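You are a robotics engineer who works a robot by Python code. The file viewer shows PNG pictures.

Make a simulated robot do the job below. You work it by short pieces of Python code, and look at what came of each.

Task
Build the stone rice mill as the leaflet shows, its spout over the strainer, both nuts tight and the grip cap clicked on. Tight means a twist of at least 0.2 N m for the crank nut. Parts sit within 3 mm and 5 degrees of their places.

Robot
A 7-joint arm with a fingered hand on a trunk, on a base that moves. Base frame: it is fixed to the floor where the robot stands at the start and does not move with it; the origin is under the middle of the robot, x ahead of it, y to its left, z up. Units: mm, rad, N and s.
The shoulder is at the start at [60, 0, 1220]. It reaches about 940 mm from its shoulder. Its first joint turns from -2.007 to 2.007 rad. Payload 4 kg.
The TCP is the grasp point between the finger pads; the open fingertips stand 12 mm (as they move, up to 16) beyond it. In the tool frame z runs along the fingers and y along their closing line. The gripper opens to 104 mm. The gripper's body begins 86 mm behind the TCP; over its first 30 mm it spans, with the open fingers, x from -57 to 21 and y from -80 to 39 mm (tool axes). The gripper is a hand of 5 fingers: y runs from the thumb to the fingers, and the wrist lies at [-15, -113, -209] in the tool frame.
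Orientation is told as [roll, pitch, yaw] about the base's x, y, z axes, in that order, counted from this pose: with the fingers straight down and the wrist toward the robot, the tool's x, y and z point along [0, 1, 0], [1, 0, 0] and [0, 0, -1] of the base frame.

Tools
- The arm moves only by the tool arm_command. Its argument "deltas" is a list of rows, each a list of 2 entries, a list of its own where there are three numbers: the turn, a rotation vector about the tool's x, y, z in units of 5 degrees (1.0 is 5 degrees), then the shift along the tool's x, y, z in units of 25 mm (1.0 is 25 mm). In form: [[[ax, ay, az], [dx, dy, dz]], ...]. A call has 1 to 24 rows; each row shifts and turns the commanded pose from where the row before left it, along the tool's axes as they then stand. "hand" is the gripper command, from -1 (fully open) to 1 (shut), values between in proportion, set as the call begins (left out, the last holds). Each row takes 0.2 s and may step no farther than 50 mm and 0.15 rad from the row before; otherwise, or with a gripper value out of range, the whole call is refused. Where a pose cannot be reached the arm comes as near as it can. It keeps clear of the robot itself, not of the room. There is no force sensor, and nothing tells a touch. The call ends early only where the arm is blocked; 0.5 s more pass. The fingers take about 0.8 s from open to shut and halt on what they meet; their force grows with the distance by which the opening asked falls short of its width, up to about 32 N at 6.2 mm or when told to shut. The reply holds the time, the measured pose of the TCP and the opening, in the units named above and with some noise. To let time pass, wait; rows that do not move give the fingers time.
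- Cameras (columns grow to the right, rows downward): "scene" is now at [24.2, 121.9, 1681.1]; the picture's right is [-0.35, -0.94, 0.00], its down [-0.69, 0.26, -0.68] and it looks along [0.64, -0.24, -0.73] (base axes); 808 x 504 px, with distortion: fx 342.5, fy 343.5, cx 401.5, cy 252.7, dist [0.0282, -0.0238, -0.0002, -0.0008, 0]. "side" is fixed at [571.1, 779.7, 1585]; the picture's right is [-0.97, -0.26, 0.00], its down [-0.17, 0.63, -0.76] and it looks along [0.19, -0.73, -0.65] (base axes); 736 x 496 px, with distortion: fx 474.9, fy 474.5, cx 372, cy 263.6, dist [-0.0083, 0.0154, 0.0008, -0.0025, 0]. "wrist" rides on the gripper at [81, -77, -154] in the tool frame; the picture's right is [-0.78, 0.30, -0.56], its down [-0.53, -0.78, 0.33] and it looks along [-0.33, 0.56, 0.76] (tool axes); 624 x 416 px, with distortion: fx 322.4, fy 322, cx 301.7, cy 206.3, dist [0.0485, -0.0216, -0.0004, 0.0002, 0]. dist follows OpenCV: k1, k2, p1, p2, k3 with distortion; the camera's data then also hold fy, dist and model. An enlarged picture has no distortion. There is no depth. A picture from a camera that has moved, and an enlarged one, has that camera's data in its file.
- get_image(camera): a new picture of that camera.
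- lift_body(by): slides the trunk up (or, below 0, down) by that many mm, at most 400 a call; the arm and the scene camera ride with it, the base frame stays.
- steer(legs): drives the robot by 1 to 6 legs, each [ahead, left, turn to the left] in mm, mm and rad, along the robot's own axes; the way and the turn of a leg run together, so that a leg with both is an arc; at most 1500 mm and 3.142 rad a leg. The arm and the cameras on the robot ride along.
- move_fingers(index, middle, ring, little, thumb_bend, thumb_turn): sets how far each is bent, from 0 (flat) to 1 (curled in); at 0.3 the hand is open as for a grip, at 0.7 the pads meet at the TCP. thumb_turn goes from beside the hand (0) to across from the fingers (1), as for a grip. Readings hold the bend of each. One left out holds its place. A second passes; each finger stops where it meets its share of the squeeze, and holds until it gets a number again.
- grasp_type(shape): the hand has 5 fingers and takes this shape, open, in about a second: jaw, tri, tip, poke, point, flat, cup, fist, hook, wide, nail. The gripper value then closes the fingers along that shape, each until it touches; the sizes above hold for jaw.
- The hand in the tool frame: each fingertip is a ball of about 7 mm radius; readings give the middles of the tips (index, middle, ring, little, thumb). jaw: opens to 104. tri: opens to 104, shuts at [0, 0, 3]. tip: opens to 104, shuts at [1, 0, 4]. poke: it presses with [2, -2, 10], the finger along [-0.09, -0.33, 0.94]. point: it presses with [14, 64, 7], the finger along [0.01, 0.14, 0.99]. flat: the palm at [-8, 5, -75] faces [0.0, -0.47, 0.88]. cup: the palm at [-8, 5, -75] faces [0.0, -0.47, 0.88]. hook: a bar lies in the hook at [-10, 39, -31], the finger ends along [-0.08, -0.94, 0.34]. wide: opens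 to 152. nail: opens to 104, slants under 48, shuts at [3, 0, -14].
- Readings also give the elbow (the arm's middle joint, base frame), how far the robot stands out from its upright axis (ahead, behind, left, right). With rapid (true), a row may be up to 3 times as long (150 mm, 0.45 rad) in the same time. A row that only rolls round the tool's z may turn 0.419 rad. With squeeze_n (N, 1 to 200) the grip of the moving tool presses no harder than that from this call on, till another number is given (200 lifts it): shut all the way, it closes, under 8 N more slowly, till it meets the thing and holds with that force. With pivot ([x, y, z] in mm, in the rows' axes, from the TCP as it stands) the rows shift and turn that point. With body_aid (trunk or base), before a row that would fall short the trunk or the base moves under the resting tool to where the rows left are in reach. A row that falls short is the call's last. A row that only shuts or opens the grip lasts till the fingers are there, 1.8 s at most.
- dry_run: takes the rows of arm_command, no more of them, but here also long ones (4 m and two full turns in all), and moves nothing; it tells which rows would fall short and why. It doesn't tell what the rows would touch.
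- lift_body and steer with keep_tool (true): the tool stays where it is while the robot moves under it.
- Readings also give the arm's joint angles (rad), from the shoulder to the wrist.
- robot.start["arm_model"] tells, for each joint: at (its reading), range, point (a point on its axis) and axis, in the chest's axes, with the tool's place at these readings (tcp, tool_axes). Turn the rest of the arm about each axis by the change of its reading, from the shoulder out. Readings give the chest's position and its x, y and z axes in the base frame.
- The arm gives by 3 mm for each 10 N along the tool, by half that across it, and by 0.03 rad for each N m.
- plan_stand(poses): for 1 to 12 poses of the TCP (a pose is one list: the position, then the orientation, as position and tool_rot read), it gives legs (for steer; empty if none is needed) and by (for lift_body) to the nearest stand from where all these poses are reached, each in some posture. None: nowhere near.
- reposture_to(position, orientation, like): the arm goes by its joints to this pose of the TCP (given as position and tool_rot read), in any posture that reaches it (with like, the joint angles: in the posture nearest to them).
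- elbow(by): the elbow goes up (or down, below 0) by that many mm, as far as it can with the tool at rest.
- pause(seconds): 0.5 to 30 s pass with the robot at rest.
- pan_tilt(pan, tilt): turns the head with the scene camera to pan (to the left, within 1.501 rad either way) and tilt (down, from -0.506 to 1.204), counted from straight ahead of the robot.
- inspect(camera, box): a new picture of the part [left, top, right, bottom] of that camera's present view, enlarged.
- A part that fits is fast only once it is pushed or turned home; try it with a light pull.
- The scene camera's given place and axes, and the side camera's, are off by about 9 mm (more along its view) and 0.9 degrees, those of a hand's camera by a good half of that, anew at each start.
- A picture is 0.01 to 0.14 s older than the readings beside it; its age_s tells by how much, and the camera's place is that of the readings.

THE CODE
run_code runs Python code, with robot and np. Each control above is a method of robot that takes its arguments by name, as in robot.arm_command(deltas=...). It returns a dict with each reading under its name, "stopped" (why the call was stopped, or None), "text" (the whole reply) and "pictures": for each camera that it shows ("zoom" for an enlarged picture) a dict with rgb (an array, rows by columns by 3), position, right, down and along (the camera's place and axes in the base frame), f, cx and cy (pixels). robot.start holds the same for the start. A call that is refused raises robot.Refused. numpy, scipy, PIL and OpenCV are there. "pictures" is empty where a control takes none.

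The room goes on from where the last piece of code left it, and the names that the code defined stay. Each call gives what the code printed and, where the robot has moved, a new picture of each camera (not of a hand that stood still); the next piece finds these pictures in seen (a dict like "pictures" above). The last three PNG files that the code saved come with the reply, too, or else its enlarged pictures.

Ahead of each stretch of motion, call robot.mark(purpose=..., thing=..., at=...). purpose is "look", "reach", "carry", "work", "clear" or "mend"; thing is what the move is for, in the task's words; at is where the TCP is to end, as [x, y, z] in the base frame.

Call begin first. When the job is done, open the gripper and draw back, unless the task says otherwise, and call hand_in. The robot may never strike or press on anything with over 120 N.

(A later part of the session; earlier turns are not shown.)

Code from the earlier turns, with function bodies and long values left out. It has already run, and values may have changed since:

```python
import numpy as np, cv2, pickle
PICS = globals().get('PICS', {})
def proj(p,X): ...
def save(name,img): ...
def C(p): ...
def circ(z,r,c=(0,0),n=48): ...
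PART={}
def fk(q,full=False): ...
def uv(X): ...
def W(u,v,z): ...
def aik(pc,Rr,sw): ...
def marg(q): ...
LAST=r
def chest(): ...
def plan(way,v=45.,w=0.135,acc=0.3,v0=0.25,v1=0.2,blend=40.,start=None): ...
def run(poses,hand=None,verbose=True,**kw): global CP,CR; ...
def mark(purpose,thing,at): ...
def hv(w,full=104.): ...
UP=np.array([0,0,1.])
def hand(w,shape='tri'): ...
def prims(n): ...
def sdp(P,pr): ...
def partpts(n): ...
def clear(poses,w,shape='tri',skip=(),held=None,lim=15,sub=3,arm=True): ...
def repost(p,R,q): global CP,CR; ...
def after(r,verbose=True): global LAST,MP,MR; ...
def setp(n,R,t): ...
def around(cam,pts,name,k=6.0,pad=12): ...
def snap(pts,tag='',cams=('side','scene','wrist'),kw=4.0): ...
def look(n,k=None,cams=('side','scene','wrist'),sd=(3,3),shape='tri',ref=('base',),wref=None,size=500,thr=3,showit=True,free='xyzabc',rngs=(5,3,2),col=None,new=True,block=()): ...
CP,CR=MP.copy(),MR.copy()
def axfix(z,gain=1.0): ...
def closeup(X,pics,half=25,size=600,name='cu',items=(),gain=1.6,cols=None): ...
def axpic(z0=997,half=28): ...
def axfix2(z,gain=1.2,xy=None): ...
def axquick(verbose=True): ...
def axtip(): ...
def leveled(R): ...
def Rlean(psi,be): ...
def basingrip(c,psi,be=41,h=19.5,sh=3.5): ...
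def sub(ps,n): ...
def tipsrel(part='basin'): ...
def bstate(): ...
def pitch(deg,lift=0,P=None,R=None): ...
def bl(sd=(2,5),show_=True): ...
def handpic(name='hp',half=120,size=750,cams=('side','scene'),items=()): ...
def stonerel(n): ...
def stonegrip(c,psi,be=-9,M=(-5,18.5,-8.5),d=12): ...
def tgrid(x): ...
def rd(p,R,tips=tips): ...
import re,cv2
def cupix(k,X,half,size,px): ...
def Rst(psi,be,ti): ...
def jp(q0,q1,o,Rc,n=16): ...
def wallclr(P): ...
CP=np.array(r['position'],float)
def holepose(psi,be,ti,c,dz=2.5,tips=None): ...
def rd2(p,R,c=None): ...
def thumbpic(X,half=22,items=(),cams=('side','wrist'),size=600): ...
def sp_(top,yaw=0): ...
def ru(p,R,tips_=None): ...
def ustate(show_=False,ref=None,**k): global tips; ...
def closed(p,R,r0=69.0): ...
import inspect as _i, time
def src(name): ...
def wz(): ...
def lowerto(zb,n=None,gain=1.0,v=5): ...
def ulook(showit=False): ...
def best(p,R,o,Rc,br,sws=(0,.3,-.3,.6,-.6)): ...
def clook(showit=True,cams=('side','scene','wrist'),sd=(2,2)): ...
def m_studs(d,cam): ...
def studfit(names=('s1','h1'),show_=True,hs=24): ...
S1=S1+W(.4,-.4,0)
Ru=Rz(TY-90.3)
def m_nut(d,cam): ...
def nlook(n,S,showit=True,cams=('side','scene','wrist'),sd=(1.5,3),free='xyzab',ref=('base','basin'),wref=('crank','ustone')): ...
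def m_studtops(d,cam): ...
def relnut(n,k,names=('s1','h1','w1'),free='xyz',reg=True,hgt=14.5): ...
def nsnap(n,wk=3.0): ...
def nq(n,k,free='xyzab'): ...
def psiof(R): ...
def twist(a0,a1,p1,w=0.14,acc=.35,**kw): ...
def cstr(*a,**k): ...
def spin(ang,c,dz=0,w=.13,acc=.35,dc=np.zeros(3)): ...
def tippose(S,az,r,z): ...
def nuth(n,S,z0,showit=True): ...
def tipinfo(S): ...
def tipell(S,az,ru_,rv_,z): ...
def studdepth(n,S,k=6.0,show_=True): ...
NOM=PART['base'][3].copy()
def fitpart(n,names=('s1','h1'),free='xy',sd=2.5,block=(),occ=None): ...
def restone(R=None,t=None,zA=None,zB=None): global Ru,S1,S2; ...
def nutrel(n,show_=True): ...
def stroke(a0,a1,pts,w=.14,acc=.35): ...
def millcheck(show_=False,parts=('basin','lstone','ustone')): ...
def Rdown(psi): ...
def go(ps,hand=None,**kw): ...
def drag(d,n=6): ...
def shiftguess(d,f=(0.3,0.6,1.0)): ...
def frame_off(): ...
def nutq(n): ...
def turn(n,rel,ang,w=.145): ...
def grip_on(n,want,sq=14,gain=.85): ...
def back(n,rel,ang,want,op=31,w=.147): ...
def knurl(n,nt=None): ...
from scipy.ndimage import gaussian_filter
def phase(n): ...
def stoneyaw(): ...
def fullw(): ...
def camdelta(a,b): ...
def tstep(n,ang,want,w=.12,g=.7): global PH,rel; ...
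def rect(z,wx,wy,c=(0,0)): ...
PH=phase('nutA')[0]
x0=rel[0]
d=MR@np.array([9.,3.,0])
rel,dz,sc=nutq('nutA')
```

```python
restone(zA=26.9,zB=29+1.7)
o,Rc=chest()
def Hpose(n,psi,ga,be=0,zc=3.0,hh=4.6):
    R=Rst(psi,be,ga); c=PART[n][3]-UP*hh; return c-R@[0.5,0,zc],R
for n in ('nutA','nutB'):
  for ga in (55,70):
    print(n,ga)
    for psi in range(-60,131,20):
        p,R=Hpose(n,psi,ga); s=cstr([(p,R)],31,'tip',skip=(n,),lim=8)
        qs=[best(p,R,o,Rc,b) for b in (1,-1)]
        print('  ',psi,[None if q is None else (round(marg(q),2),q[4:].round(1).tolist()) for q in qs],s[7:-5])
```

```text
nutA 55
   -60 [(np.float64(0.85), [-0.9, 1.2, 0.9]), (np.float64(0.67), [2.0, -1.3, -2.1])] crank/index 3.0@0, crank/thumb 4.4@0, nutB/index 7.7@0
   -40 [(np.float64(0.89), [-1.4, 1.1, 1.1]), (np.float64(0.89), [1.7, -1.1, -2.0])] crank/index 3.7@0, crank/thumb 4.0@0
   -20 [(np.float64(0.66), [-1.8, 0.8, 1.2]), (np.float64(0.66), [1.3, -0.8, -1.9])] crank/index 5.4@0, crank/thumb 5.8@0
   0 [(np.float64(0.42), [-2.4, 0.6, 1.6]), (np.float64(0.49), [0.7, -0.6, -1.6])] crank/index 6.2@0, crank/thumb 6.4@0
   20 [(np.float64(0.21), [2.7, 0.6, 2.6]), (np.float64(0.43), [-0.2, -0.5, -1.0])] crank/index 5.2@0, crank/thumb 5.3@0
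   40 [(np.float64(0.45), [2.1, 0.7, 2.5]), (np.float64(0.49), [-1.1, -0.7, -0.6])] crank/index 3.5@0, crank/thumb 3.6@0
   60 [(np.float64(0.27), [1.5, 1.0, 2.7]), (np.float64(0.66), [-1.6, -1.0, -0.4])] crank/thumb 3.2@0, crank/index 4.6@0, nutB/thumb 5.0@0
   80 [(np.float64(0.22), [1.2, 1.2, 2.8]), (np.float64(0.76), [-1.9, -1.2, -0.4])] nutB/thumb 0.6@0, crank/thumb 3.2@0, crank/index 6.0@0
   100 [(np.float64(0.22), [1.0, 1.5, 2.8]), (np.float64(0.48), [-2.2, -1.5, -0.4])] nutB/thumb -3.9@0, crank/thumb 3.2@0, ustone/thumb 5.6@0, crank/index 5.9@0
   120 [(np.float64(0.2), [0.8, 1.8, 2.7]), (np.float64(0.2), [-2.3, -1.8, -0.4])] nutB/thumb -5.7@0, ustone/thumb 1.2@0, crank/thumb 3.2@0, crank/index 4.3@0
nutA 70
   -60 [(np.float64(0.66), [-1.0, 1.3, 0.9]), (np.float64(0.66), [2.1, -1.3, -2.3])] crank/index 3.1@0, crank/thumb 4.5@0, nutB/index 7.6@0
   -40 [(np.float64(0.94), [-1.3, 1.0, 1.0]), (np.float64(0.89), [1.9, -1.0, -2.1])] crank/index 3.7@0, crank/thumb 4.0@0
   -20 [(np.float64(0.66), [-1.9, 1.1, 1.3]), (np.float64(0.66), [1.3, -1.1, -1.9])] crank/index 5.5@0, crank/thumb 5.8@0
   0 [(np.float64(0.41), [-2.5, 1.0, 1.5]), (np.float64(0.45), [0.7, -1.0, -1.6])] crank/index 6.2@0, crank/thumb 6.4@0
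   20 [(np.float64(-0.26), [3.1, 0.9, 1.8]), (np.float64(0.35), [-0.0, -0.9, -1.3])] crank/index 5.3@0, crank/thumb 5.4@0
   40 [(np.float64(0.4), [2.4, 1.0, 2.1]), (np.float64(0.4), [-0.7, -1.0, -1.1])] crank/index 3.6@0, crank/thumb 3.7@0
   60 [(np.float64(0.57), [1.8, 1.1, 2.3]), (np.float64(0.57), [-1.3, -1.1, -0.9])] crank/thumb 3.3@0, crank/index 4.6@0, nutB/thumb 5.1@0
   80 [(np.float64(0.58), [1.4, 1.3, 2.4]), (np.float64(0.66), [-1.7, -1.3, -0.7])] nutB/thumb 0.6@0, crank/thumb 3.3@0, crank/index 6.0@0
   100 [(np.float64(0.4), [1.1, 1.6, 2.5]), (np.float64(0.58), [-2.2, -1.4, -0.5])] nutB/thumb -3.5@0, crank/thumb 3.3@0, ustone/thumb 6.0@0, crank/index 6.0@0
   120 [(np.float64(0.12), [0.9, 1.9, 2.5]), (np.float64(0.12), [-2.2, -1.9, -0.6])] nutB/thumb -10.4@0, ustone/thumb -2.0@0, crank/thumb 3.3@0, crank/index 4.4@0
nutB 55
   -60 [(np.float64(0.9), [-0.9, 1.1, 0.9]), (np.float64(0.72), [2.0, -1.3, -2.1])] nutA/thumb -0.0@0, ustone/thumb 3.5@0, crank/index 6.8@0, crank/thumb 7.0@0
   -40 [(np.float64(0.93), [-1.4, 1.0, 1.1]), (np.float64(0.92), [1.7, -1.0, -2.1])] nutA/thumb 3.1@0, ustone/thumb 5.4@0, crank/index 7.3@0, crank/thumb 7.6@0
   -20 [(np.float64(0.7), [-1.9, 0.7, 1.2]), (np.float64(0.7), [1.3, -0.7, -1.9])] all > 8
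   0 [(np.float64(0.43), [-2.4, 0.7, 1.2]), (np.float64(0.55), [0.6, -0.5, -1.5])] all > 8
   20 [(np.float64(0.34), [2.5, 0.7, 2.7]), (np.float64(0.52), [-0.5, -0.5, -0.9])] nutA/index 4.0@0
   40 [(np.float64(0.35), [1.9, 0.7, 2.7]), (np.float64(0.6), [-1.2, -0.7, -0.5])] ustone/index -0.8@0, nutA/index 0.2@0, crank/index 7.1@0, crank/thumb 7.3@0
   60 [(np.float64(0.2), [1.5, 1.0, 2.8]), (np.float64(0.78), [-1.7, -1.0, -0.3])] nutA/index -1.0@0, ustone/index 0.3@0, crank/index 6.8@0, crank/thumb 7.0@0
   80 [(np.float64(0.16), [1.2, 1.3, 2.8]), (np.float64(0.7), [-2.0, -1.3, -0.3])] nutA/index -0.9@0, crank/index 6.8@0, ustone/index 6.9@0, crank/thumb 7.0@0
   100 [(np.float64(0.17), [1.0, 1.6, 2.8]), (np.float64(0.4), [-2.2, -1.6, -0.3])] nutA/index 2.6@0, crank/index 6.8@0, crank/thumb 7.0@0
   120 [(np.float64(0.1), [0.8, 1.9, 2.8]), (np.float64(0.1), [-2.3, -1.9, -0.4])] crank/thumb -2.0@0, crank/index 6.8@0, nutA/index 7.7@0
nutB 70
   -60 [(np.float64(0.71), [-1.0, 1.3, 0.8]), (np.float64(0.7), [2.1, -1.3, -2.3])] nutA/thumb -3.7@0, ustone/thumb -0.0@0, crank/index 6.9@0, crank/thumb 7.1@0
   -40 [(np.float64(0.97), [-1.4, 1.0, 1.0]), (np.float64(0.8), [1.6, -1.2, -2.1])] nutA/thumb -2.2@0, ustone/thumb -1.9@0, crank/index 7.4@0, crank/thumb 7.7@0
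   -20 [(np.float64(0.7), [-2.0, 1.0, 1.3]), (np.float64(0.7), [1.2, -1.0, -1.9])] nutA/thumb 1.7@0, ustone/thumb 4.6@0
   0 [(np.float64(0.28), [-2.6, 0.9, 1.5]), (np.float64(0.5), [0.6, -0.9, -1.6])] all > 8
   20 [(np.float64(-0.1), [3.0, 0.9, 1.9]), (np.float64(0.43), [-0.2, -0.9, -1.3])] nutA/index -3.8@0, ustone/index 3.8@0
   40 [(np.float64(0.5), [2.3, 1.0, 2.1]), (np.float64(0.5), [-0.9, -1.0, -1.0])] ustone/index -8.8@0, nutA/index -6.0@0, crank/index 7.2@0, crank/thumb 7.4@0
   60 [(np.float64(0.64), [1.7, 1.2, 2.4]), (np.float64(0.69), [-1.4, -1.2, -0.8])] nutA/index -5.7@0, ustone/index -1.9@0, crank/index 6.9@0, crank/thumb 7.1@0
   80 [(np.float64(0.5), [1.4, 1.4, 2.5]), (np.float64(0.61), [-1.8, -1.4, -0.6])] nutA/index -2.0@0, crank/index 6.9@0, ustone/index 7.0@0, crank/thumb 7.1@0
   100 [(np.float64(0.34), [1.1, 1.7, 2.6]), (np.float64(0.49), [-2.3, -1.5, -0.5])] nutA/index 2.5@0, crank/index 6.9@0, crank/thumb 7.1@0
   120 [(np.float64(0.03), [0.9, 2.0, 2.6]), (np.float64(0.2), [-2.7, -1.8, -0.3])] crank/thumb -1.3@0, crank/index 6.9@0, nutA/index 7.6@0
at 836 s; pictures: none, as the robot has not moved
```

```python
def clr(p,R,w,shape,skip=()):
    S,N=hand(w,shape); P=S[:,:3]@R.T+p; out={}
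    for n in ('crank','nutA','nutB','ustone','basin'):
        if n in skip: continue
        for j,pr in enumerate(prims(n)):
            if n=='ustone' and j>0: continue
            d=sdp(P,pr)-S[:,3]; out[n+('pin' if n=='crank' and j else '')]=(d.min(),N[d.argmin()])
    return out
psis=list(range(-90,131,15))
print('psi      ',' '.join('%4d'%p for p in psis))
for shape,ga in (('tri',10),('tri',15),('tri',20),('tip',15),('tip',25),('tip',35),('tip',45)):
    rr=[clr(*Hpose('nutB',psi,ga,zc=3.3,hh=4.0),31,shape,skip=('nutB',)) for psi in psis]
    for k in ('crankpin','nutA','crank'):
        print(shape,ga,k[:8].ljust(8),' '.join('%4.0f'%r[k][0] for r in rr))
```

```text
psi        -90  -75  -60  -45  -30  -15    0   15   30   45   60   75   90  105  120
tri 10 crankpin  -14   -5   -3  -11   -8   -3    1    4    8   15   16    9    3   -0    2
tri 10 nutA        0    2    6   12   18   24   21   15    8    3   -1   -1    0   -2   -0
tri 10 crank       6    6    7    8    9   10    9    7    6    6    6    6    6    6    7
tri 15 crankpin  -13   -2   -3  -10   -3    1    4    9   12   16   16   11    5   -0   -2
tri 15 nutA        0    2    6   11   17   23   21   14    8    2   -1   -1    1   -1    1
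tri 15 crank       6    6    7    8    9    9    8    7    6    6    6    6    6    6    7
tri 20 crankpin  -10   -0   -3   -6    1    6    8   13   16   19   16   12    7    1   -5
tri 20 nutA        0    2    6   11   16   23   21   14    7    1   -2   -1    1   -0    1
tri 20 crank       5    5    6    7    8    8    8    6    5    5    5    5    5    5    6
tip 15 crankpin    3    1   -3  -10   -3    1    4    9   12   16   16   11    5   -0   -2
tip 15 nutA        0    2    6   11   17   23   28   22   16   10    5    1    1    4    8
tip 15 crank       8    8    8    8    9   10   10    9    8    8    8    8    8    8    8
tip 25 crankpin    3    2   -3   -1    6   10   12   17   20   21   16   13    8    2   -6
tip 25 nutA        0    2    5   10   16   22   26   19   14    8    4    1    1    4    8
tip 25 crank       8    8    8    8    9   10   10    9    9    8    8    8    8    8    8
tip 35 crankpin    4    2    3   10   16   20   21   24   27   21   16   13    9    4   -4
tip 35 nutA        0    1    4    8   13   19   23   16   10    6    3    1    1    4    8
tip 35 crank       8    8    8    8    9   10   10    9    8    8    8    8    8    8    8
tip 45 crankpin    4    7   13   20   26   29   31   33   27   22   16   13   10    5   -3
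tip 45 nutA        0    0    2    5   10   16   19   11    6    4    1   -0    1    4    8
tip 45 crank       8    8    8    8    9   10   10    9    8    8    8    8    8    8    8
at 836 s; pictures: none, as the robot has not moved
```

```python
def qline(poses,br,sw=0):
    out=[]
    for p,R in poses:
        s=[q for q in aik(Rc.T@(p-o),Rc.T@R,sw) if q[1]>0 and np.sign(q[5])==br]
        out.append(s[0] if s else np.full(7,np.nan))
    return np.array(out)
for ga in (35,45,55):
    print(ga); ps_=[Hpose('nutB',psi,ga) for psi in range(-75,91,15)]
    Q=qline(ps_,-1)
    for j in (0,3,4,5,6): print('  q%d'%(j+1),Q[:,j].round(2))
print(LAST['joint angles'])
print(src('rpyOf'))
```

```text
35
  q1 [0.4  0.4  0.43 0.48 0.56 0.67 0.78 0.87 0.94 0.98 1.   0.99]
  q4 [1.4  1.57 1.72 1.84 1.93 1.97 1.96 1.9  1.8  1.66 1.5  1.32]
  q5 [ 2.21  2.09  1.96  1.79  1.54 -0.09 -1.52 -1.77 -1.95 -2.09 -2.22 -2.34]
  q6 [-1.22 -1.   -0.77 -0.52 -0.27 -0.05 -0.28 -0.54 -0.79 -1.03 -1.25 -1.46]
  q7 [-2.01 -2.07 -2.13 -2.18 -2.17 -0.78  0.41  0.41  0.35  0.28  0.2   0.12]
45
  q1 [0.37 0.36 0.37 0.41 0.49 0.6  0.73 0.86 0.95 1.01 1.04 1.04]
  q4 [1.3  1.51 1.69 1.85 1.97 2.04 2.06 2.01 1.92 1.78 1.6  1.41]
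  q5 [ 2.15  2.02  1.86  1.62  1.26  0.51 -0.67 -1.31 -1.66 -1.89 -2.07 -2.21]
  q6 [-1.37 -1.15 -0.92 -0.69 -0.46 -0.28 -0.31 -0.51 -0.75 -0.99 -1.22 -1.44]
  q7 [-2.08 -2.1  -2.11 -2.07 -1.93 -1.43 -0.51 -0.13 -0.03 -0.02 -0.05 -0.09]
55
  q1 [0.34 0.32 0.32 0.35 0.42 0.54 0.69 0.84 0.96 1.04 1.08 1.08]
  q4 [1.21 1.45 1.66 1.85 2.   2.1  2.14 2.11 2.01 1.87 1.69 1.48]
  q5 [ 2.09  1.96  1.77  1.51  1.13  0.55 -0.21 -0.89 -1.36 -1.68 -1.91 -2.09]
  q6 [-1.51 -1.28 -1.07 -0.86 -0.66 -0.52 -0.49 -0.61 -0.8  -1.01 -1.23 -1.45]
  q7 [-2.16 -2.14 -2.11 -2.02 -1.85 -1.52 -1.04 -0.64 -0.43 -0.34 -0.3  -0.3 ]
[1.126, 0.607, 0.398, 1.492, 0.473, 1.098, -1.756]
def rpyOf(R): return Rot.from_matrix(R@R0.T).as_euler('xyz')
at 836 s; pictures: none, as the robot has not moved
```

```python
o0,Rc=chest()
for dz in (120,170):
  o=o0+UP*dz
  for ga in (40,45,60):
    print(dz,ga); ps_=[Hpose('nutB',psi,ga) for psi in range(-75,91,15)]
    Q=qline(ps_,-1)
    for j in (3,4,5,6): print('  q%d'%(j+1),Q[:,j].round(2))
o=o0
psis=list(range(-75,91,15))
for ga in (40,45,50,55,60,65):
    rr=[clr(*Hpose('nutB',psi,ga,zc=3.3,hh=4.2),30,'tip',skip=('nutB',)) for psi in psis]
    for k in ('nutA','ustone'): print(ga,k[:8].ljust(8),' '.join('%4.0f'%r[k][0] for r in rr))
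```

```text
120 40
  q4 [1.37 1.55 1.72 1.86 1.97 2.02 2.03 1.97 1.87 1.73 1.57 1.38]
  q5 [ 2.12  1.92  1.65  1.28  0.77  0.14 -0.5  -1.05 -1.49 -1.81 -2.05 -2.24]
  q6 [-1.18 -0.97 -0.79 -0.63 -0.52 -0.48 -0.51 -0.6  -0.74 -0.91 -1.1  -1.3 ]
  q7 [-1.84 -1.82 -1.75 -1.61 -1.36 -1.02 -0.69 -0.44 -0.27 -0.18 -0.15 -0.17]
120 45
  q4 [1.31 1.51 1.69 1.85 1.97 2.04 2.06 2.02 1.92 1.78 1.61 1.41]
  q5 [ 2.11  1.91  1.65  1.28  0.81  0.24 -0.34 -0.88 -1.34 -1.7  -1.97 -2.18]
  q6 [-1.26 -1.06 -0.87 -0.72 -0.63 -0.59 -0.61 -0.67 -0.78 -0.93 -1.11 -1.31]
  q7 [-1.89 -1.86 -1.78 -1.63 -1.41 -1.14 -0.88 -0.65 -0.47 -0.35 -0.29 -0.28]
120 60
  q4 [1.13 1.38 1.6  1.8  1.96 2.08 2.13 2.1  2.01 1.86 1.68 1.46]
  q5 [ 2.05  1.87  1.62  1.29  0.87  0.41 -0.07 -0.56 -1.02 -1.43 -1.76 -2.  ]
  q6 [-1.49 -1.28 -1.11 -0.99 -0.93 -0.93 -0.95 -0.96 -0.99 -1.07 -1.2  -1.38]
  q7 [-2.04 -1.97 -1.86 -1.7  -1.51 -1.34 -1.22 -1.11 -0.96 -0.81 -0.68 -0.6 ]
170 40
  q4 [1.34 1.52 1.69 1.83 1.93 1.99 1.99 1.94 1.84 1.71 1.54 1.35]
  q5 [ 2.09  1.86  1.56  1.15  0.65  0.12 -0.42 -0.93 -1.38 -1.74 -2.01 -2.22]
  q6 [-1.14 -0.95 -0.78 -0.67 -0.6  -0.59 -0.61 -0.66 -0.75 -0.89 -1.07 -1.26]
  q7 [-1.77 -1.73 -1.62 -1.45 -1.22 -1.   -0.79 -0.59 -0.42 -0.3  -0.24 -0.23]
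170 45
  q4 [1.27 1.48 1.66 1.82 1.94 2.01 2.02 1.98 1.88 1.74 1.57 1.38]
  q5 [ 2.09  1.87  1.57  1.18  0.71  0.21 -0.29 -0.78 -1.24 -1.63 -1.93 -2.16]
  q6 [-1.22 -1.03 -0.87 -0.76 -0.7  -0.7  -0.71 -0.74 -0.8  -0.92 -1.08 -1.27]
  q7 [-1.82 -1.77 -1.66 -1.49 -1.29 -1.1  -0.94 -0.78 -0.61 -0.47 -0.38 -0.34]
170 60
  q4 [1.07 1.33 1.55 1.75 1.91 2.02 2.07 2.04 1.96 1.81 1.63 1.41]
  q5 [ 2.05  1.85  1.59  1.24  0.82  0.38 -0.07 -0.52 -0.97 -1.38 -1.73 -1.99]
  q6 [-1.46 -1.27 -1.11 -1.01 -0.99 -1.02 -1.05 -1.05 -1.04 -1.08 -1.19 -1.35]
  q7 [-1.99 -1.91 -1.78 -1.6  -1.43 -1.3  -1.23 -1.17 -1.06 -0.9  -0.76 -0.66]
40 nutA        1    3    7   11   17   20   13    8    5    2    0    1
40 ustone     19   19   19   19   19   19   19   19   19   19   19   19
45 nutA        1    2    5   10   15   18   11    6    3    1    0    1
45 ustone     19   19   19   19   19   19   19   19   19   19   19   19
50 nutA        0    1    4    8   13   17    9    4    2    0   -0    1
50 ustone     19   19   19   19   19   19   19   19   19   19   19   19
55 nutA       -0    1    3    6   11   15    6    2    0   -1   -1    1
55 ustone     19   19   19   19   19   19   19   19   19   19   19   19
60 nutA       -1   -1    1    4    9   13    4   -0   -1   -2   -1    1
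60 ustone     19   19   19   19   19   19   19   19   19   19   19   19
65 nutA       -2   -2   -1    2    6   11    1   -3   -3   -3   -2    1
65 ustone     19   19   19   19   19   19   19   19   19   19   19   19
at 836 s; pictures: none, as the robot has not moved
```

```python
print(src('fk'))
o=o0+UP*150
pA,RA=Hpose('nutA',15,65)
pH=pA+UP*70-RA[:,2]*0
qH=[q for q in aik(Rc.T@(pH-o),Rc.T@RA,0) if q[1]>0 and q[5]<0][0]; q0=np.array(LAST['joint angles']); print(q0,qH.round(2))
def fkpose(q,o,Rc):
    r=fk(q,True); return Rc@r[0]+o,Rc@r[1]
ps=[fkpose(q0+(qH-q0)*s,o,Rc) for s in np.linspace(0,1,16)]
print([uv(p).round().tolist() for p,R in ps])
clear(ps,104,'tip',lim=40,arm=False)
```

```text
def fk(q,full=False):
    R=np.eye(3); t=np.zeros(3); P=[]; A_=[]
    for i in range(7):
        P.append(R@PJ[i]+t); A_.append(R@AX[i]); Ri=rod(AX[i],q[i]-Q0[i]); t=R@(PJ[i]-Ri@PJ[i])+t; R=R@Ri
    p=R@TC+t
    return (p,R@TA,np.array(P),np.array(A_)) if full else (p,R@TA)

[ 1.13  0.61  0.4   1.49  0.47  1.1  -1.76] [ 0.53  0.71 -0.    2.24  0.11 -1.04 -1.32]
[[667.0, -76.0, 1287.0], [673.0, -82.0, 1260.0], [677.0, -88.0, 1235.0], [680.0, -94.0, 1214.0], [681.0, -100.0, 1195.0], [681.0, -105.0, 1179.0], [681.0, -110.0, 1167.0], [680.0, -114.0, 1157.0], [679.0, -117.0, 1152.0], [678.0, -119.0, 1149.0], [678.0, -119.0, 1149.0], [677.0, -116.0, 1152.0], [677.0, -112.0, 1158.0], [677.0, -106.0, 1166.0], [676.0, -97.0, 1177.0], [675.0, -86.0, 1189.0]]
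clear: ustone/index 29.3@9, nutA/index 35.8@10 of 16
at 836 s; pictures: none, as the robot has not moved
```

```python
pH=pA+UP*100
qH=[q for q in aik(Rc.T@(pH-o),Rc.T@RA,0) if q[1]>0 and q[5]<0][0]
ps=[fkpose(q0+(qH-q0)*s,o,Rc) for s in np.linspace(0,1,16)]; clear(ps,10,'tri',lim=60,arm=False); clear([(pH,RA)],104,'tip',lim=60,arm=False)
mark('reach','inner crank nut',pH)
r=robot.lift_body(by=150); after(r); CP,CR=MP.copy(),MR.copy()
repost(pH,RA,qH)
r=robot.grasp_type(shape='tip'); after(r); print(LAST['fingertips'],LAST['bend'])
```

```text
clear: nutB/index 30.7@9, nutA/index 33.3@9, ustone/index 34.0@9, nutB/thumb 38.9@9, nutB/middle 38.9@9, ustone/thumb 40.7@9, ustone/middle 42.1@9, crank/thumb 45.9@9, nutA/thumb 47.2@9, nutA/middle 47.2@8, crank/index 47.4@9, crank/middle 48.4@10, crank/ring 59.1@8 of 16
clear: all > 60 of 1
t 838.5 stopped None | tcp [ 666.3  -77.8 1286.6] err [ -3.7  -2.1 155.7] [ -2.1  -1.5 156.1] rot [-0.33  0.19 -0.26] | w 10.6 q [ 1.11  0.6   0.37  1.49  0.49  1.1  -1.77] cz 1371.0
t 841.8 stopped None | tcp [ 676.7  -85.1 1219.2] err [1.2 0.6 0.1] [1.1 1.9 0.1] rot [0.13 0.09 0.  ] | w 10.6 q [ 0.53  0.6   0.    2.26  0.11 -0.95 -1.33] cz 1370.6
t 842.6 stopped None | tcp [ 676.6  -85.2 1218.9] err [ 1.1  0.5 -0.1] [ 1.   1.9 -0.1] rot [ 0.12  0.14 -0.  ] | w 96.5 q [ 0.53  0.6   0.    2.26  0.11 -0.95 -1.33] cz 1370.6
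[[0.9, 55.7, 3.1], [-8.8, -4.5, -43.2], [-24.3, -7.3, -54.5], [-36.8, -8.6, -61.5], [-0.4, -58.8, 1.7]] [0.31, 0.91, 0.95, 0.96, 0.34, 0.98]
at 843 s; pictures: scene, wrist, side
```

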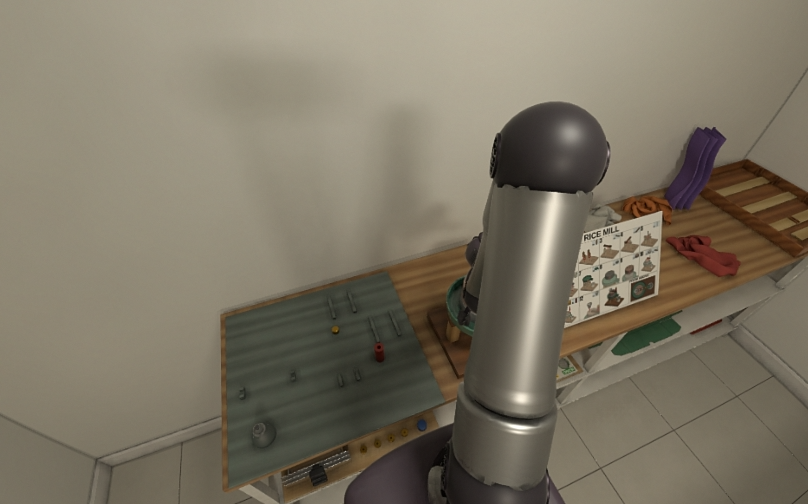

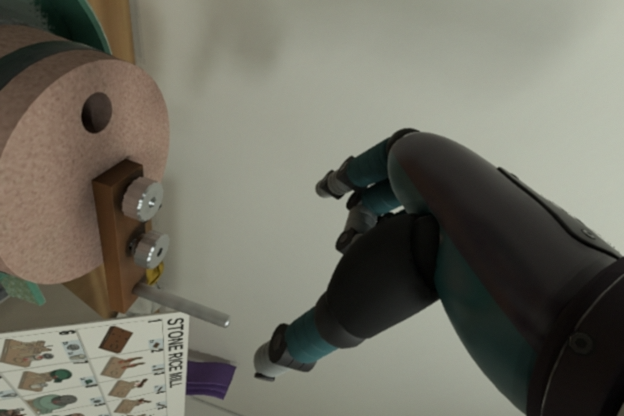

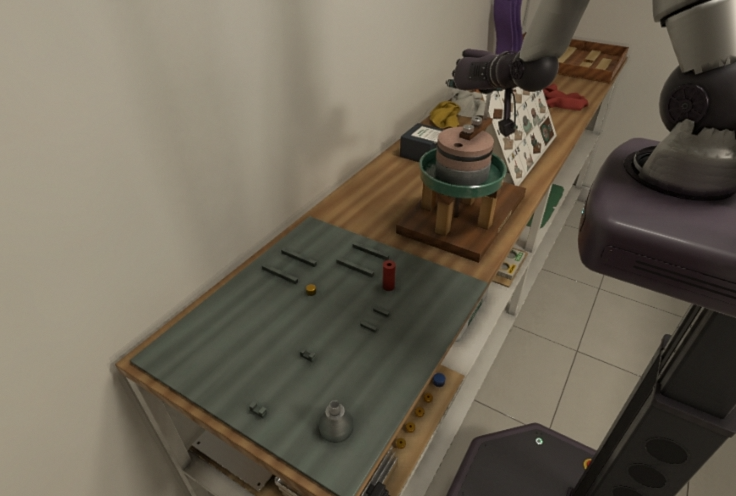

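```python
setp('nutA',np.eye(3),S1+UP*26.9)
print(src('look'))
rel,dz,sc=nutq('nutA'); print(uv(PART['nutA'][3]-NOM),uv(S1-NOM),dz,sc,phase('nutA'),stoneyaw())
a=C('wn')['rgb'].copy()
around('wrist',np.vstack([partpts('nutA'),partpts('nutB')]),'w2',6,pad=14)
save('h1a',np.hstack([a,C('w2')['rgb']]))
```

```text
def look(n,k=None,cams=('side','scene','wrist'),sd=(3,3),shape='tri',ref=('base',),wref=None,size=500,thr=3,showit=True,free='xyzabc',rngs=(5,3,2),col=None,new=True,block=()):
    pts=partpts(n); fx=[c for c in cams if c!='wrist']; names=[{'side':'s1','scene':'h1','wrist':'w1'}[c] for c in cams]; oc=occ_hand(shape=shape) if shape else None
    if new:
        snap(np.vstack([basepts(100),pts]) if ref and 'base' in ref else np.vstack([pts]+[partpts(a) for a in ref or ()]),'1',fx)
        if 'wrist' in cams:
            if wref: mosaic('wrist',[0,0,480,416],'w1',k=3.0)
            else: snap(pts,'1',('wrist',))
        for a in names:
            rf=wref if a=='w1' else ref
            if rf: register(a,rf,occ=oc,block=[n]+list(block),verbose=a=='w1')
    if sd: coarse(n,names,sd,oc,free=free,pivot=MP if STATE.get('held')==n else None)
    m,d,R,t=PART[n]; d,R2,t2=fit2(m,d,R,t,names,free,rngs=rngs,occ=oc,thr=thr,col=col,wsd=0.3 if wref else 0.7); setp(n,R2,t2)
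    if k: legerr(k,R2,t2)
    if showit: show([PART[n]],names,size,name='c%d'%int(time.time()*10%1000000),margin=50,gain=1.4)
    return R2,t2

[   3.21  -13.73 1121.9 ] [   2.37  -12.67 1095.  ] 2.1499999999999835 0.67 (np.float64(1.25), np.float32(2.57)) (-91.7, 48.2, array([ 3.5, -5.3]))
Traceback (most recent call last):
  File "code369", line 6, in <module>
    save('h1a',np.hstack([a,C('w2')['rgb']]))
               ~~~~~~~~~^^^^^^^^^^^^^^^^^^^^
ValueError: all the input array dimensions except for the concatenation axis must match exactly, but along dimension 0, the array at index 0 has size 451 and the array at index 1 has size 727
at 850 s; pictures: 5287_zoom.png, 5288_zoom.png, 5289_zoom.png
```

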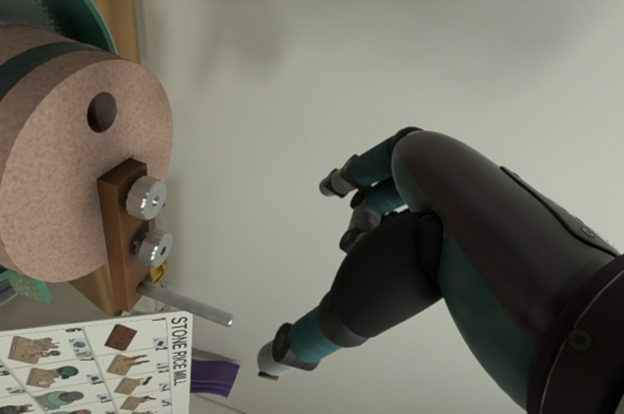

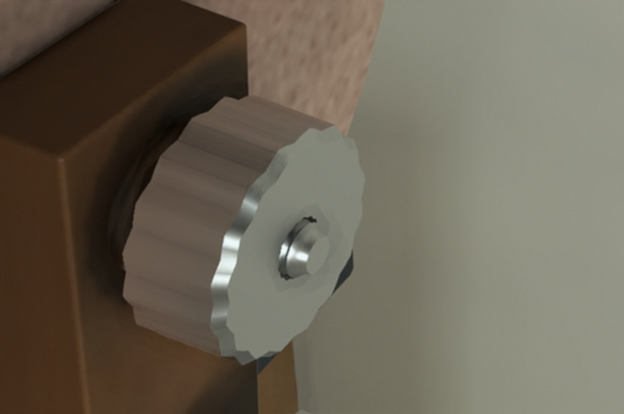

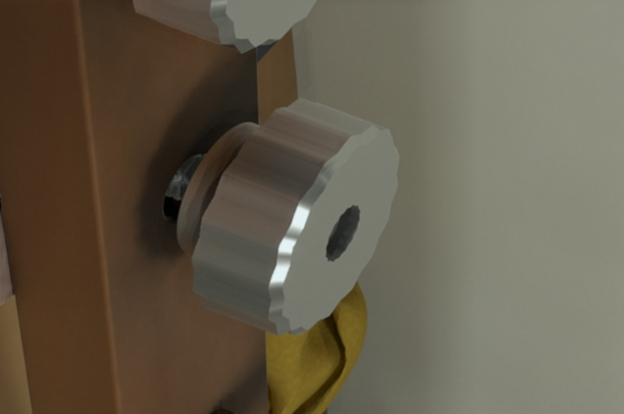

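```python
o,Rc=chest()
pA,RA=Hpose('nutA',15,65,zc=3.0,hh=4.6); bias=MP-CP
ps=plan([(pA-bias+UP*14,RA)],v=22)
clear(ps+[(pA,RA)],36,'tip',skip=('nutA',),lim=12)
mark('reach','inner crank nut',pA)
go(ps,hand=hv(36,102)); print(LAST['fingertips'])
R_,t_=look('nutA',cams=('side','wrist'),sd=(2,0.01),shape='tip',free='xyz',size=600)
print(uv(t_-NOM),MR.T@(t_-UP*4.6-MP))
```

```text
clear: crank/thumb 6.7@6, crank/index 7.8@6 of 7
t 852.8 stopped None | tcp [ 675.   -86.2 1135.2] err [-0.3  1.1  2. ] [-0.6  1.1  1.6] rot [0.07 0.07 0.07] | w 30.8 q [ 0.52  0.9  -0.01  2.18  0.1  -1.17 -1.29] cz 1370.6
[[0.1, 24.0, 3.8], [-8.8, -4.1, -47.0], [-24.8, -6.9, -56.5], [-35.8, -8.8, -61.9], [-0.4, -23.8, 3.4]]
coarse [-1.8  1.2  0.5] [0. 0. 0.] score 0.462
fit2 [ 673.7  -85.7 1122.5] [(4, 0.37), (104, 0.48)] cam shifts [[-0.0, 0.1, 0.0], [0.3, -0.3, 0.0]]
[  -0.09  -10.29 1122.54] [15.92 -1.12  6.62]
at 853 s; pictures: scene, wrist, side, c685737.png
```

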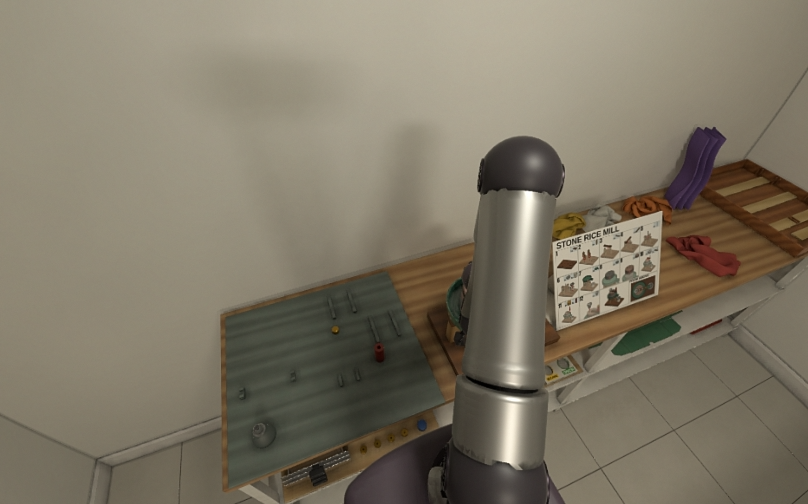

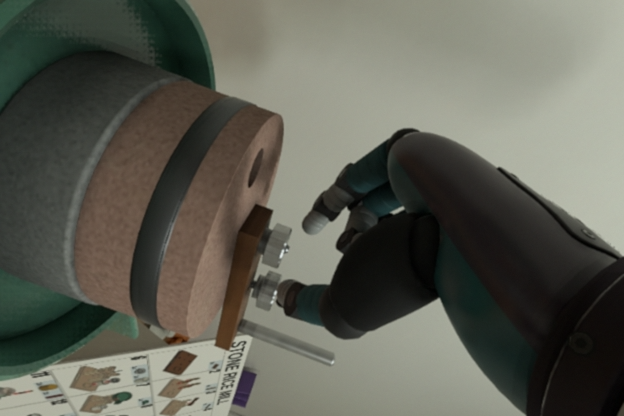

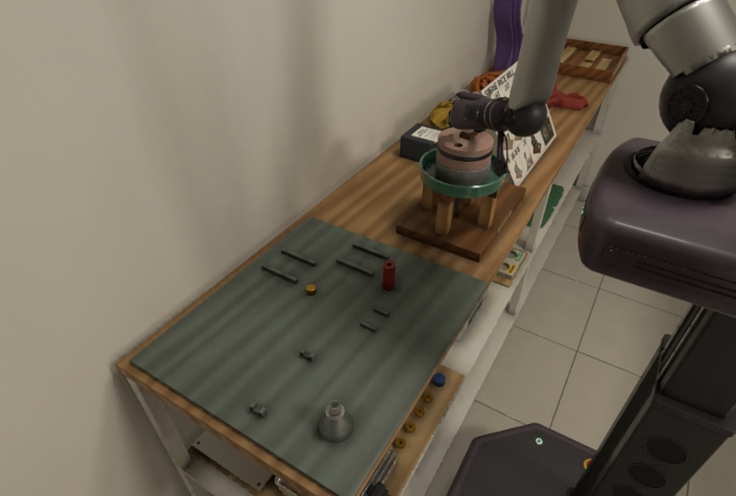

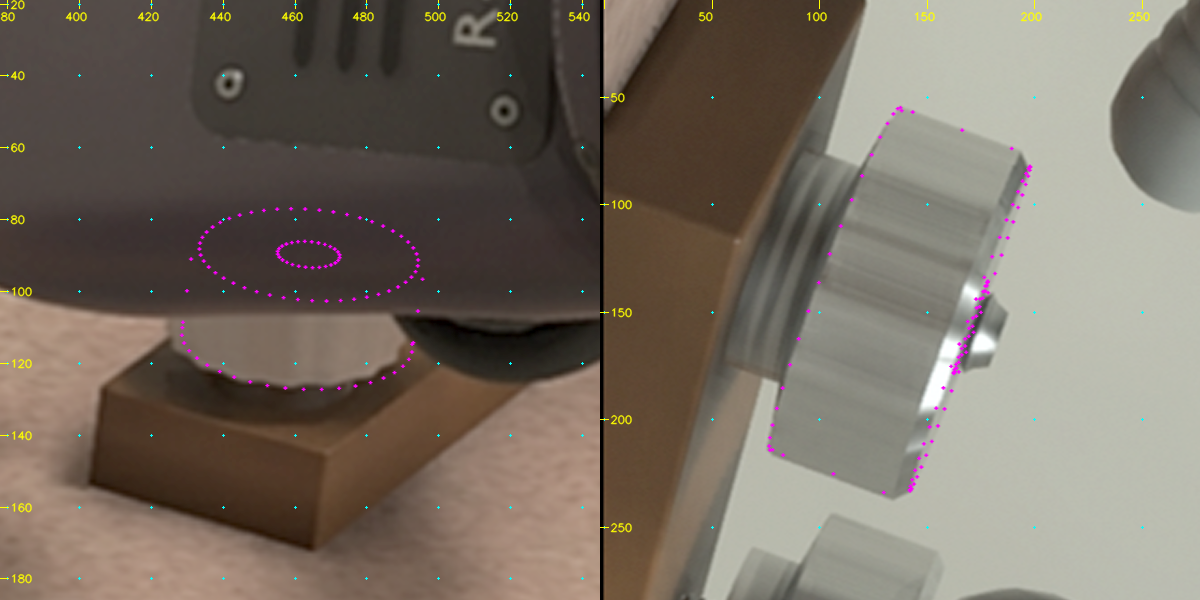

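```python
setp('nutA',np.eye(3),NOM+(W(2.5,-12.9,0)-W(0,0,0))+UP*1122.3)
def sidepic(n,k=6):
    around('wrist',PART[n][3]+np.vstack([circ(z,16,n=12)[:,:3] for z in (4,-18)]),'wn',k,pad=6); PICS['wn'].pop('extra',None); return C('wn')
def samp(p,P):
    q=proj(p,P.reshape(-1,3)).reshape(*P.shape[:2],2).astype(np.float32); return cv2.remap(np.ascontiguousarray(p['rgb']).astype(np.float32),q[...,0],q[...,1],cv2.INTER_CUBIC)
def sideplane(p,c):
    f=c-np.array(p['position']); f[2]=0; f/=np.linalg.norm(f); e=np.cross(f,UP)
    xs=np.arange(-18,18,.05); zs=np.arange(5,-20,-.05)
    return samp(p,c+xs[None,:,None]*e+zs[:,None,None]*UP),e,f,xs,zs
UU=W(1,0,0)-W(0,0,0); VV=W(0,1,0)-W(0,0,0)
def unwrap(p,c,half=62):
    f=np.array(p['position'])-c; a0=np.degrees(np.arctan2(f@VV,f@UU)); th=np.arange(round(a0)-half,round(a0)+half,.25); zs=np.arange(1,-11,-.05)
    P=c+12.2*(np.cos(np.radians(th))[None,:,None]*UU+np.sin(np.radians(th))[None,:,None]*VV)+zs[:,None,None]*UP
    return samp(p,P),th,zs
p=sidepic('nutA'); I,e,f,xs,zs=sideplane(p,PART['nutA'][3]); J,th,z2=unwrap(p,PART['nutA'][3]); print(th[0],th[-1])
Jc=((J-J[40:200].mean())*4+128).clip(0,255)
im=np.zeros((500,720+J.shape[1],3),np.uint8); im[:,:720]=I.clip(0,255)[:500]; im[:J.shape[0],720:]=J.clip(0,255); im[250:250+J.shape[0],720:]=Jc
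for t in th:
    if abs((t-1.25)%22.5)<.01: im[240:250,720+int((t-th[0])*4)]=255
save('sv1',im)
```

```text
69.0 192.75
at 853 s; pictures: sv1.png
```

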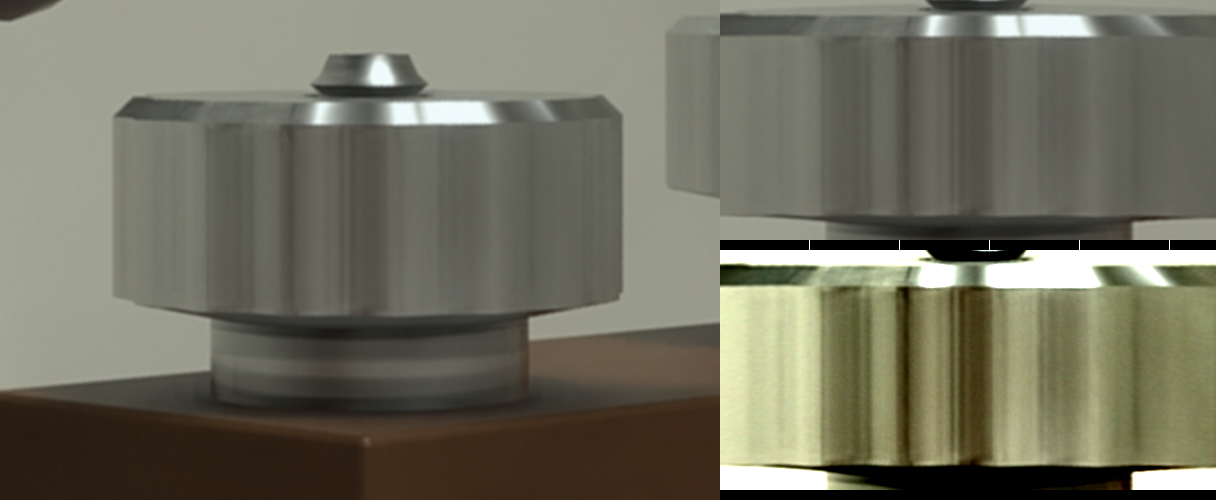

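```python
def sidefit(n,setit=True,show_=False):
    p=sidepic(n); c=PART[n][3].copy(); I,e,f,xs,zs=sideplane(p,c)
    Gx=np.sqrt((gaussian_filter(I,(2,1.5,0),order=(0,1,0))**2).sum(-1)).clip(0,4); Gz=np.sqrt((gaussian_filter(I,(1.5,2,0),order=(1,0,0))**2).sum(-1)).clip(0,4)
    ix=lambda x:np.round((np.asarray(x)+18)/.05).astype(int).clip(0,len(xs)-1); iz=lambda z:np.round((5-np.asarray(z))/.05).astype(int).clip(0,len(zs)-1); bs=(0,)
    zk=np.arange(-9,-1.5,.5); zc=np.arange(-14,-11.4,.25); xt=np.r_[np.arange(-11,-4,.5),np.arange(4,11,.5)]
    for dx in np.arange(-5,5.01,.1):
        for dz in np.arange(-4,4.01,.1):
            s=np.mean([Gx[iz(zk+dz)][:,ix(dx+sg*12.68+np.arange(-.15,.16,.05))].max(1).mean() for sg in(-1,1)])+np.mean([Gx[iz(zc+dz),ix(dx+sg*7.97)].mean() for sg in(-1,1)])
            s+=Gz[iz(dz+np.arange(-.1,.11,.05))][:,ix(dx+np.array([-11,-10.5,10.5,11]))].max(0).mean()*.7+Gz[iz(dz-10.15+np.arange(-.1,.11,.05))][:,ix(dx+np.array([-12.2,-11.8,11.8,12.2]))].max(0).mean()*.5
            if s>bs[0]: bs=(s,dx,dz)
    c2=c+e*bs[1]+UP*bs[2]
    if setit: setp(n,np.eye(3),c2)
    if show_:
        im=I.clip(0,255).astype(np.uint8).copy(); cv2.rectangle(im,(int(ix(bs[1]-12.68)),int(iz(bs[2]))),(int(ix(bs[1]+12.68)),int(iz(bs[2]-10.15))),(255,0,255),1); save('sf%d'%int(time.time()*10%1000000),im)
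    return MR.T@(c2-UP*5.4-MP),round(float(bs[0]),1),round(float(bs[1]),1),round(float(bs[2]),1)
def pinlat():
    """sideways place of the crank pin against the inner nut, as an angle of the crank"""
    c=PART['nutA'][3]+Ru@[91.5,0,0]+UP*22; around('wrist',c+np.vstack([circ(z,16,n=8)[:,:3] for z in(-12,12)]),'wp',5,pad=6); PICS['wp'].pop('extra',None); p=C('wp')
    I,e,f,xs,zs=sideplane(p,c); G=np.sqrt((gaussian_filter(I,(2,1.5,0),order=(0,1,0))**2).sum(-1)).clip(0,3).mean(0)
    s=G[:-198]+G[198:]; dx=xs[s.argmax()]+4.95
    return round(float(np.degrees(np.arctan2(Ru[:,0]@VV,Ru[:,0]@UU)+dx/91.5/(Ru[:,1]@e))),2),round(float(s.max()),1)
r_,sc,dx,dz=sidefit('nutA'); print(r_,sc,dx,dz,pinlat())
WH=np.array([0.0,0.0,2.2]); d=MR@(r_-WH); print(uv(d))
ps=plan([(CP+d*.95,CR)],v=7); go(ps); r_,sc,dx,dz=sidefit('nutA',show_=True); print(r_,sc,dx,dz,pinlat(),LAST['fingertips'])
```

```text
[15.34  0.34 10.07] 12.8 0.4 0.1 (-94.53, 6.0)
[  0.47  -0.52 -17.23]
t 854.5 stopped None | tcp [ 676.4  -86.4 1116.9] err [0.7 1.4 0.1] [-0.3  1.3  0.5] rot [0.08 0.15 0.06] | w 34.7 q [ 0.53  0.97  0.    2.15  0.1  -1.2  -1.3 ] cz 1371.0
[-0.85 -0.8   1.77] 12.8 -0.2 -0.1 (-94.49, 6.0) [[-0.3, 25.0, 4.5], [-8.8, -4.1, -47.0], [-25.3, -7.2, -54.9], [-35.8, -8.8, -61.9], [-0.5, -26.2, 3.3]]
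at 854 s; pictures: scene, wrist, side, sf686353.png
```

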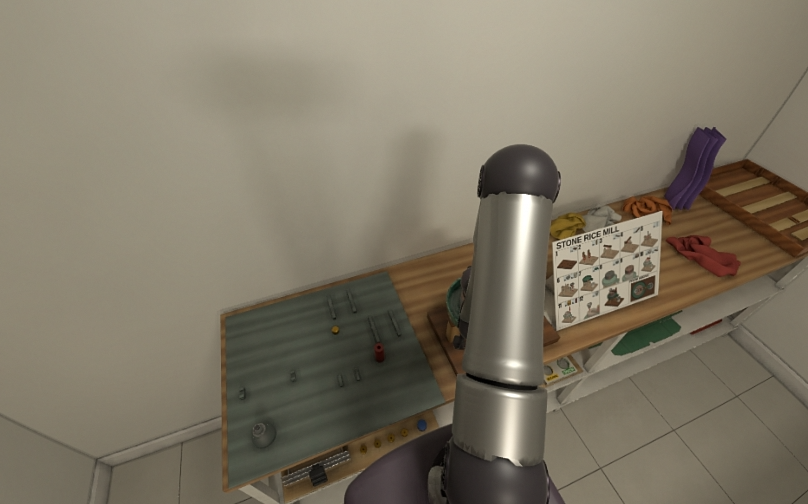

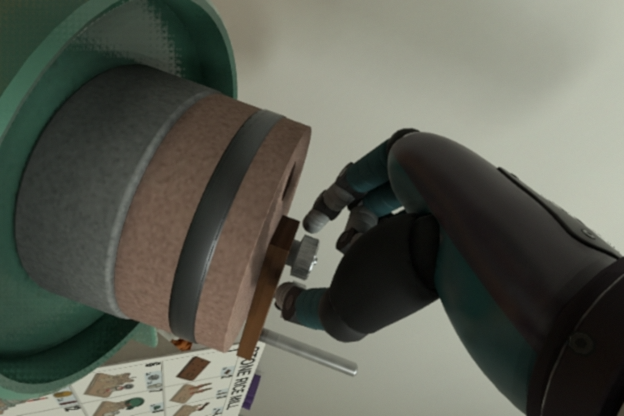

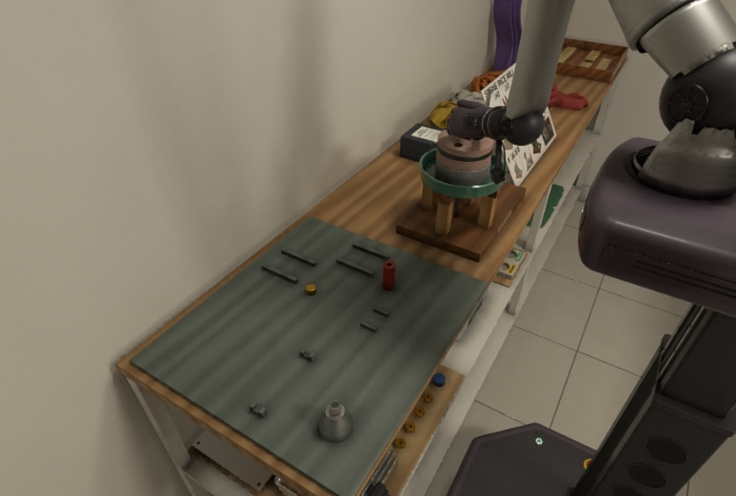

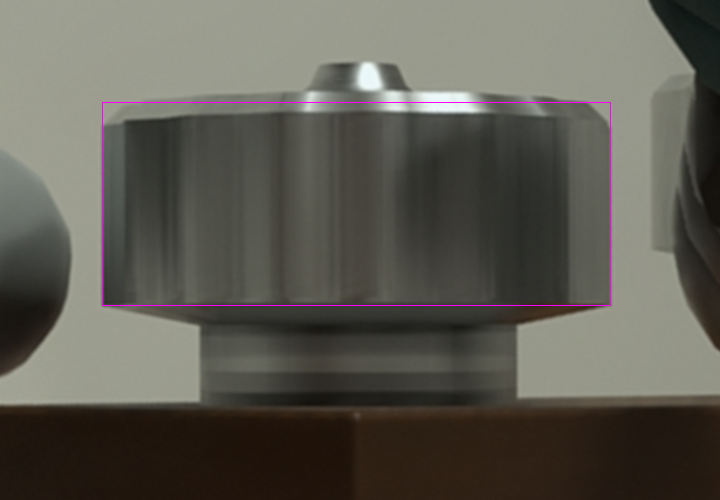

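```python
mark('work','inner crank nut',CP+UP*1.5)
run([(CP+UP*1.5,CR)],verbose=False)
run([(CP,CR)],hand=1.0,squeeze_n=20,verbose=False)
def hstate(n,show_=True):
    r_,sc,dx,dz=sidefit(n); ft=np.array(LAST['fingertips'])[[0,4]]
    print('psi %.1f'%psiofH(MR),'nut in tool',r_.round(1),'(%.1f)'%sc,'tips',ft.tolist(),'w',LAST['gripper_width'],'pin',pinlat(),'nut uv',uv(PART[n][3]-NOM)[:2].round(1),'t',LAST['time'])
    if show_:
        c=PART[n][3]; around('wrist',c+np.vstack([circ(z,34,n=8)[:,:3] for z in(-18,18)]),'wb',4,pad=4); PICS['wb'].pop('extra',None); p=C('wb')
        f=c-np.array(p['position']); f[2]=0; f/=np.linalg.norm(f); e=np.cross(f,UP); xs=np.arange(-36,36,.08); zs=np.arange(16,-20,-.08)
        save('hs%d'%int(time.time()*10%1000000),(samp(p,c+xs[None,:,None]*e+zs[:,None,None]*UP)*1.3).clip(0,255).astype(np.uint8))
    return r_
def psiofH(R): y=R[:,1]; return np.degrees(np.arctan2(y@VV,y@UU))
r_=hstate('nutA')
```

```text
psi 15.0 nut in tool [ 1.2 -0.9  0.9] (9.1) tips [[0.7, 13.7, 3.9], [-0.2, -18.3, 3.4]] w 15.1 pin (-94.71, 6.0) nut uv [  1.  -14.2] t 856.7
at 857 s; pictures: scene, wrist, side, hs686681.png
```

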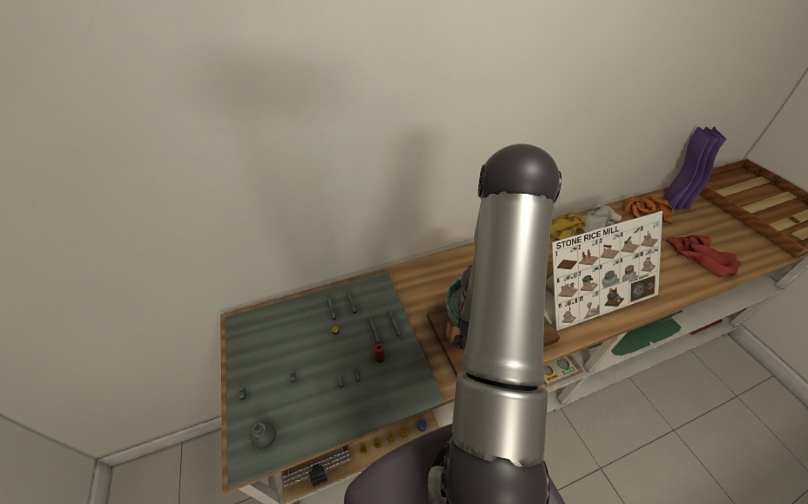

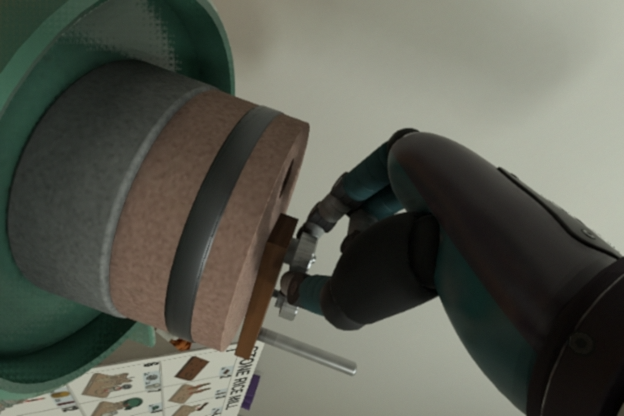

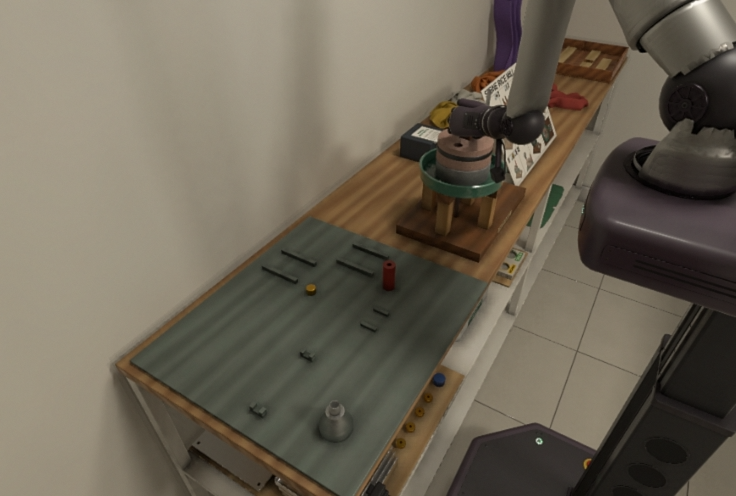

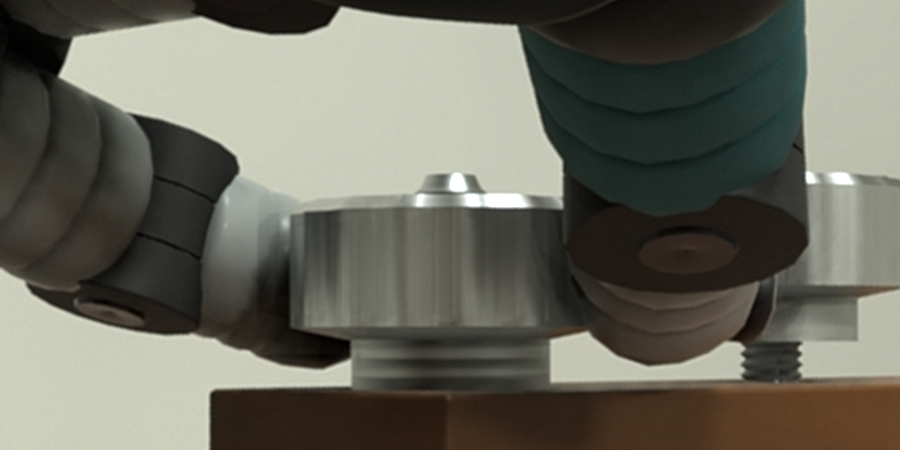

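```python
run([(CP,CR)],hand=1.0,squeeze_n=200,verbose=False); r_=hstate('nutA'); print(LAST['bend'])
```

```text
psi 15.1 nut in tool [2.3 0.3 0.3] (8.9) tips [[0.0, 13.7, 4.0], [-0.1, -15.5, 3.5]] w 14.1 pin (-95.22, 5.9) nut uv [  1.4 -13.9] t 857.3
[0.64, 1.0, 1.0, 1.0, 0.63, 1.0]
at 857 s; pictures: scene, wrist, side, hs686917.png
```

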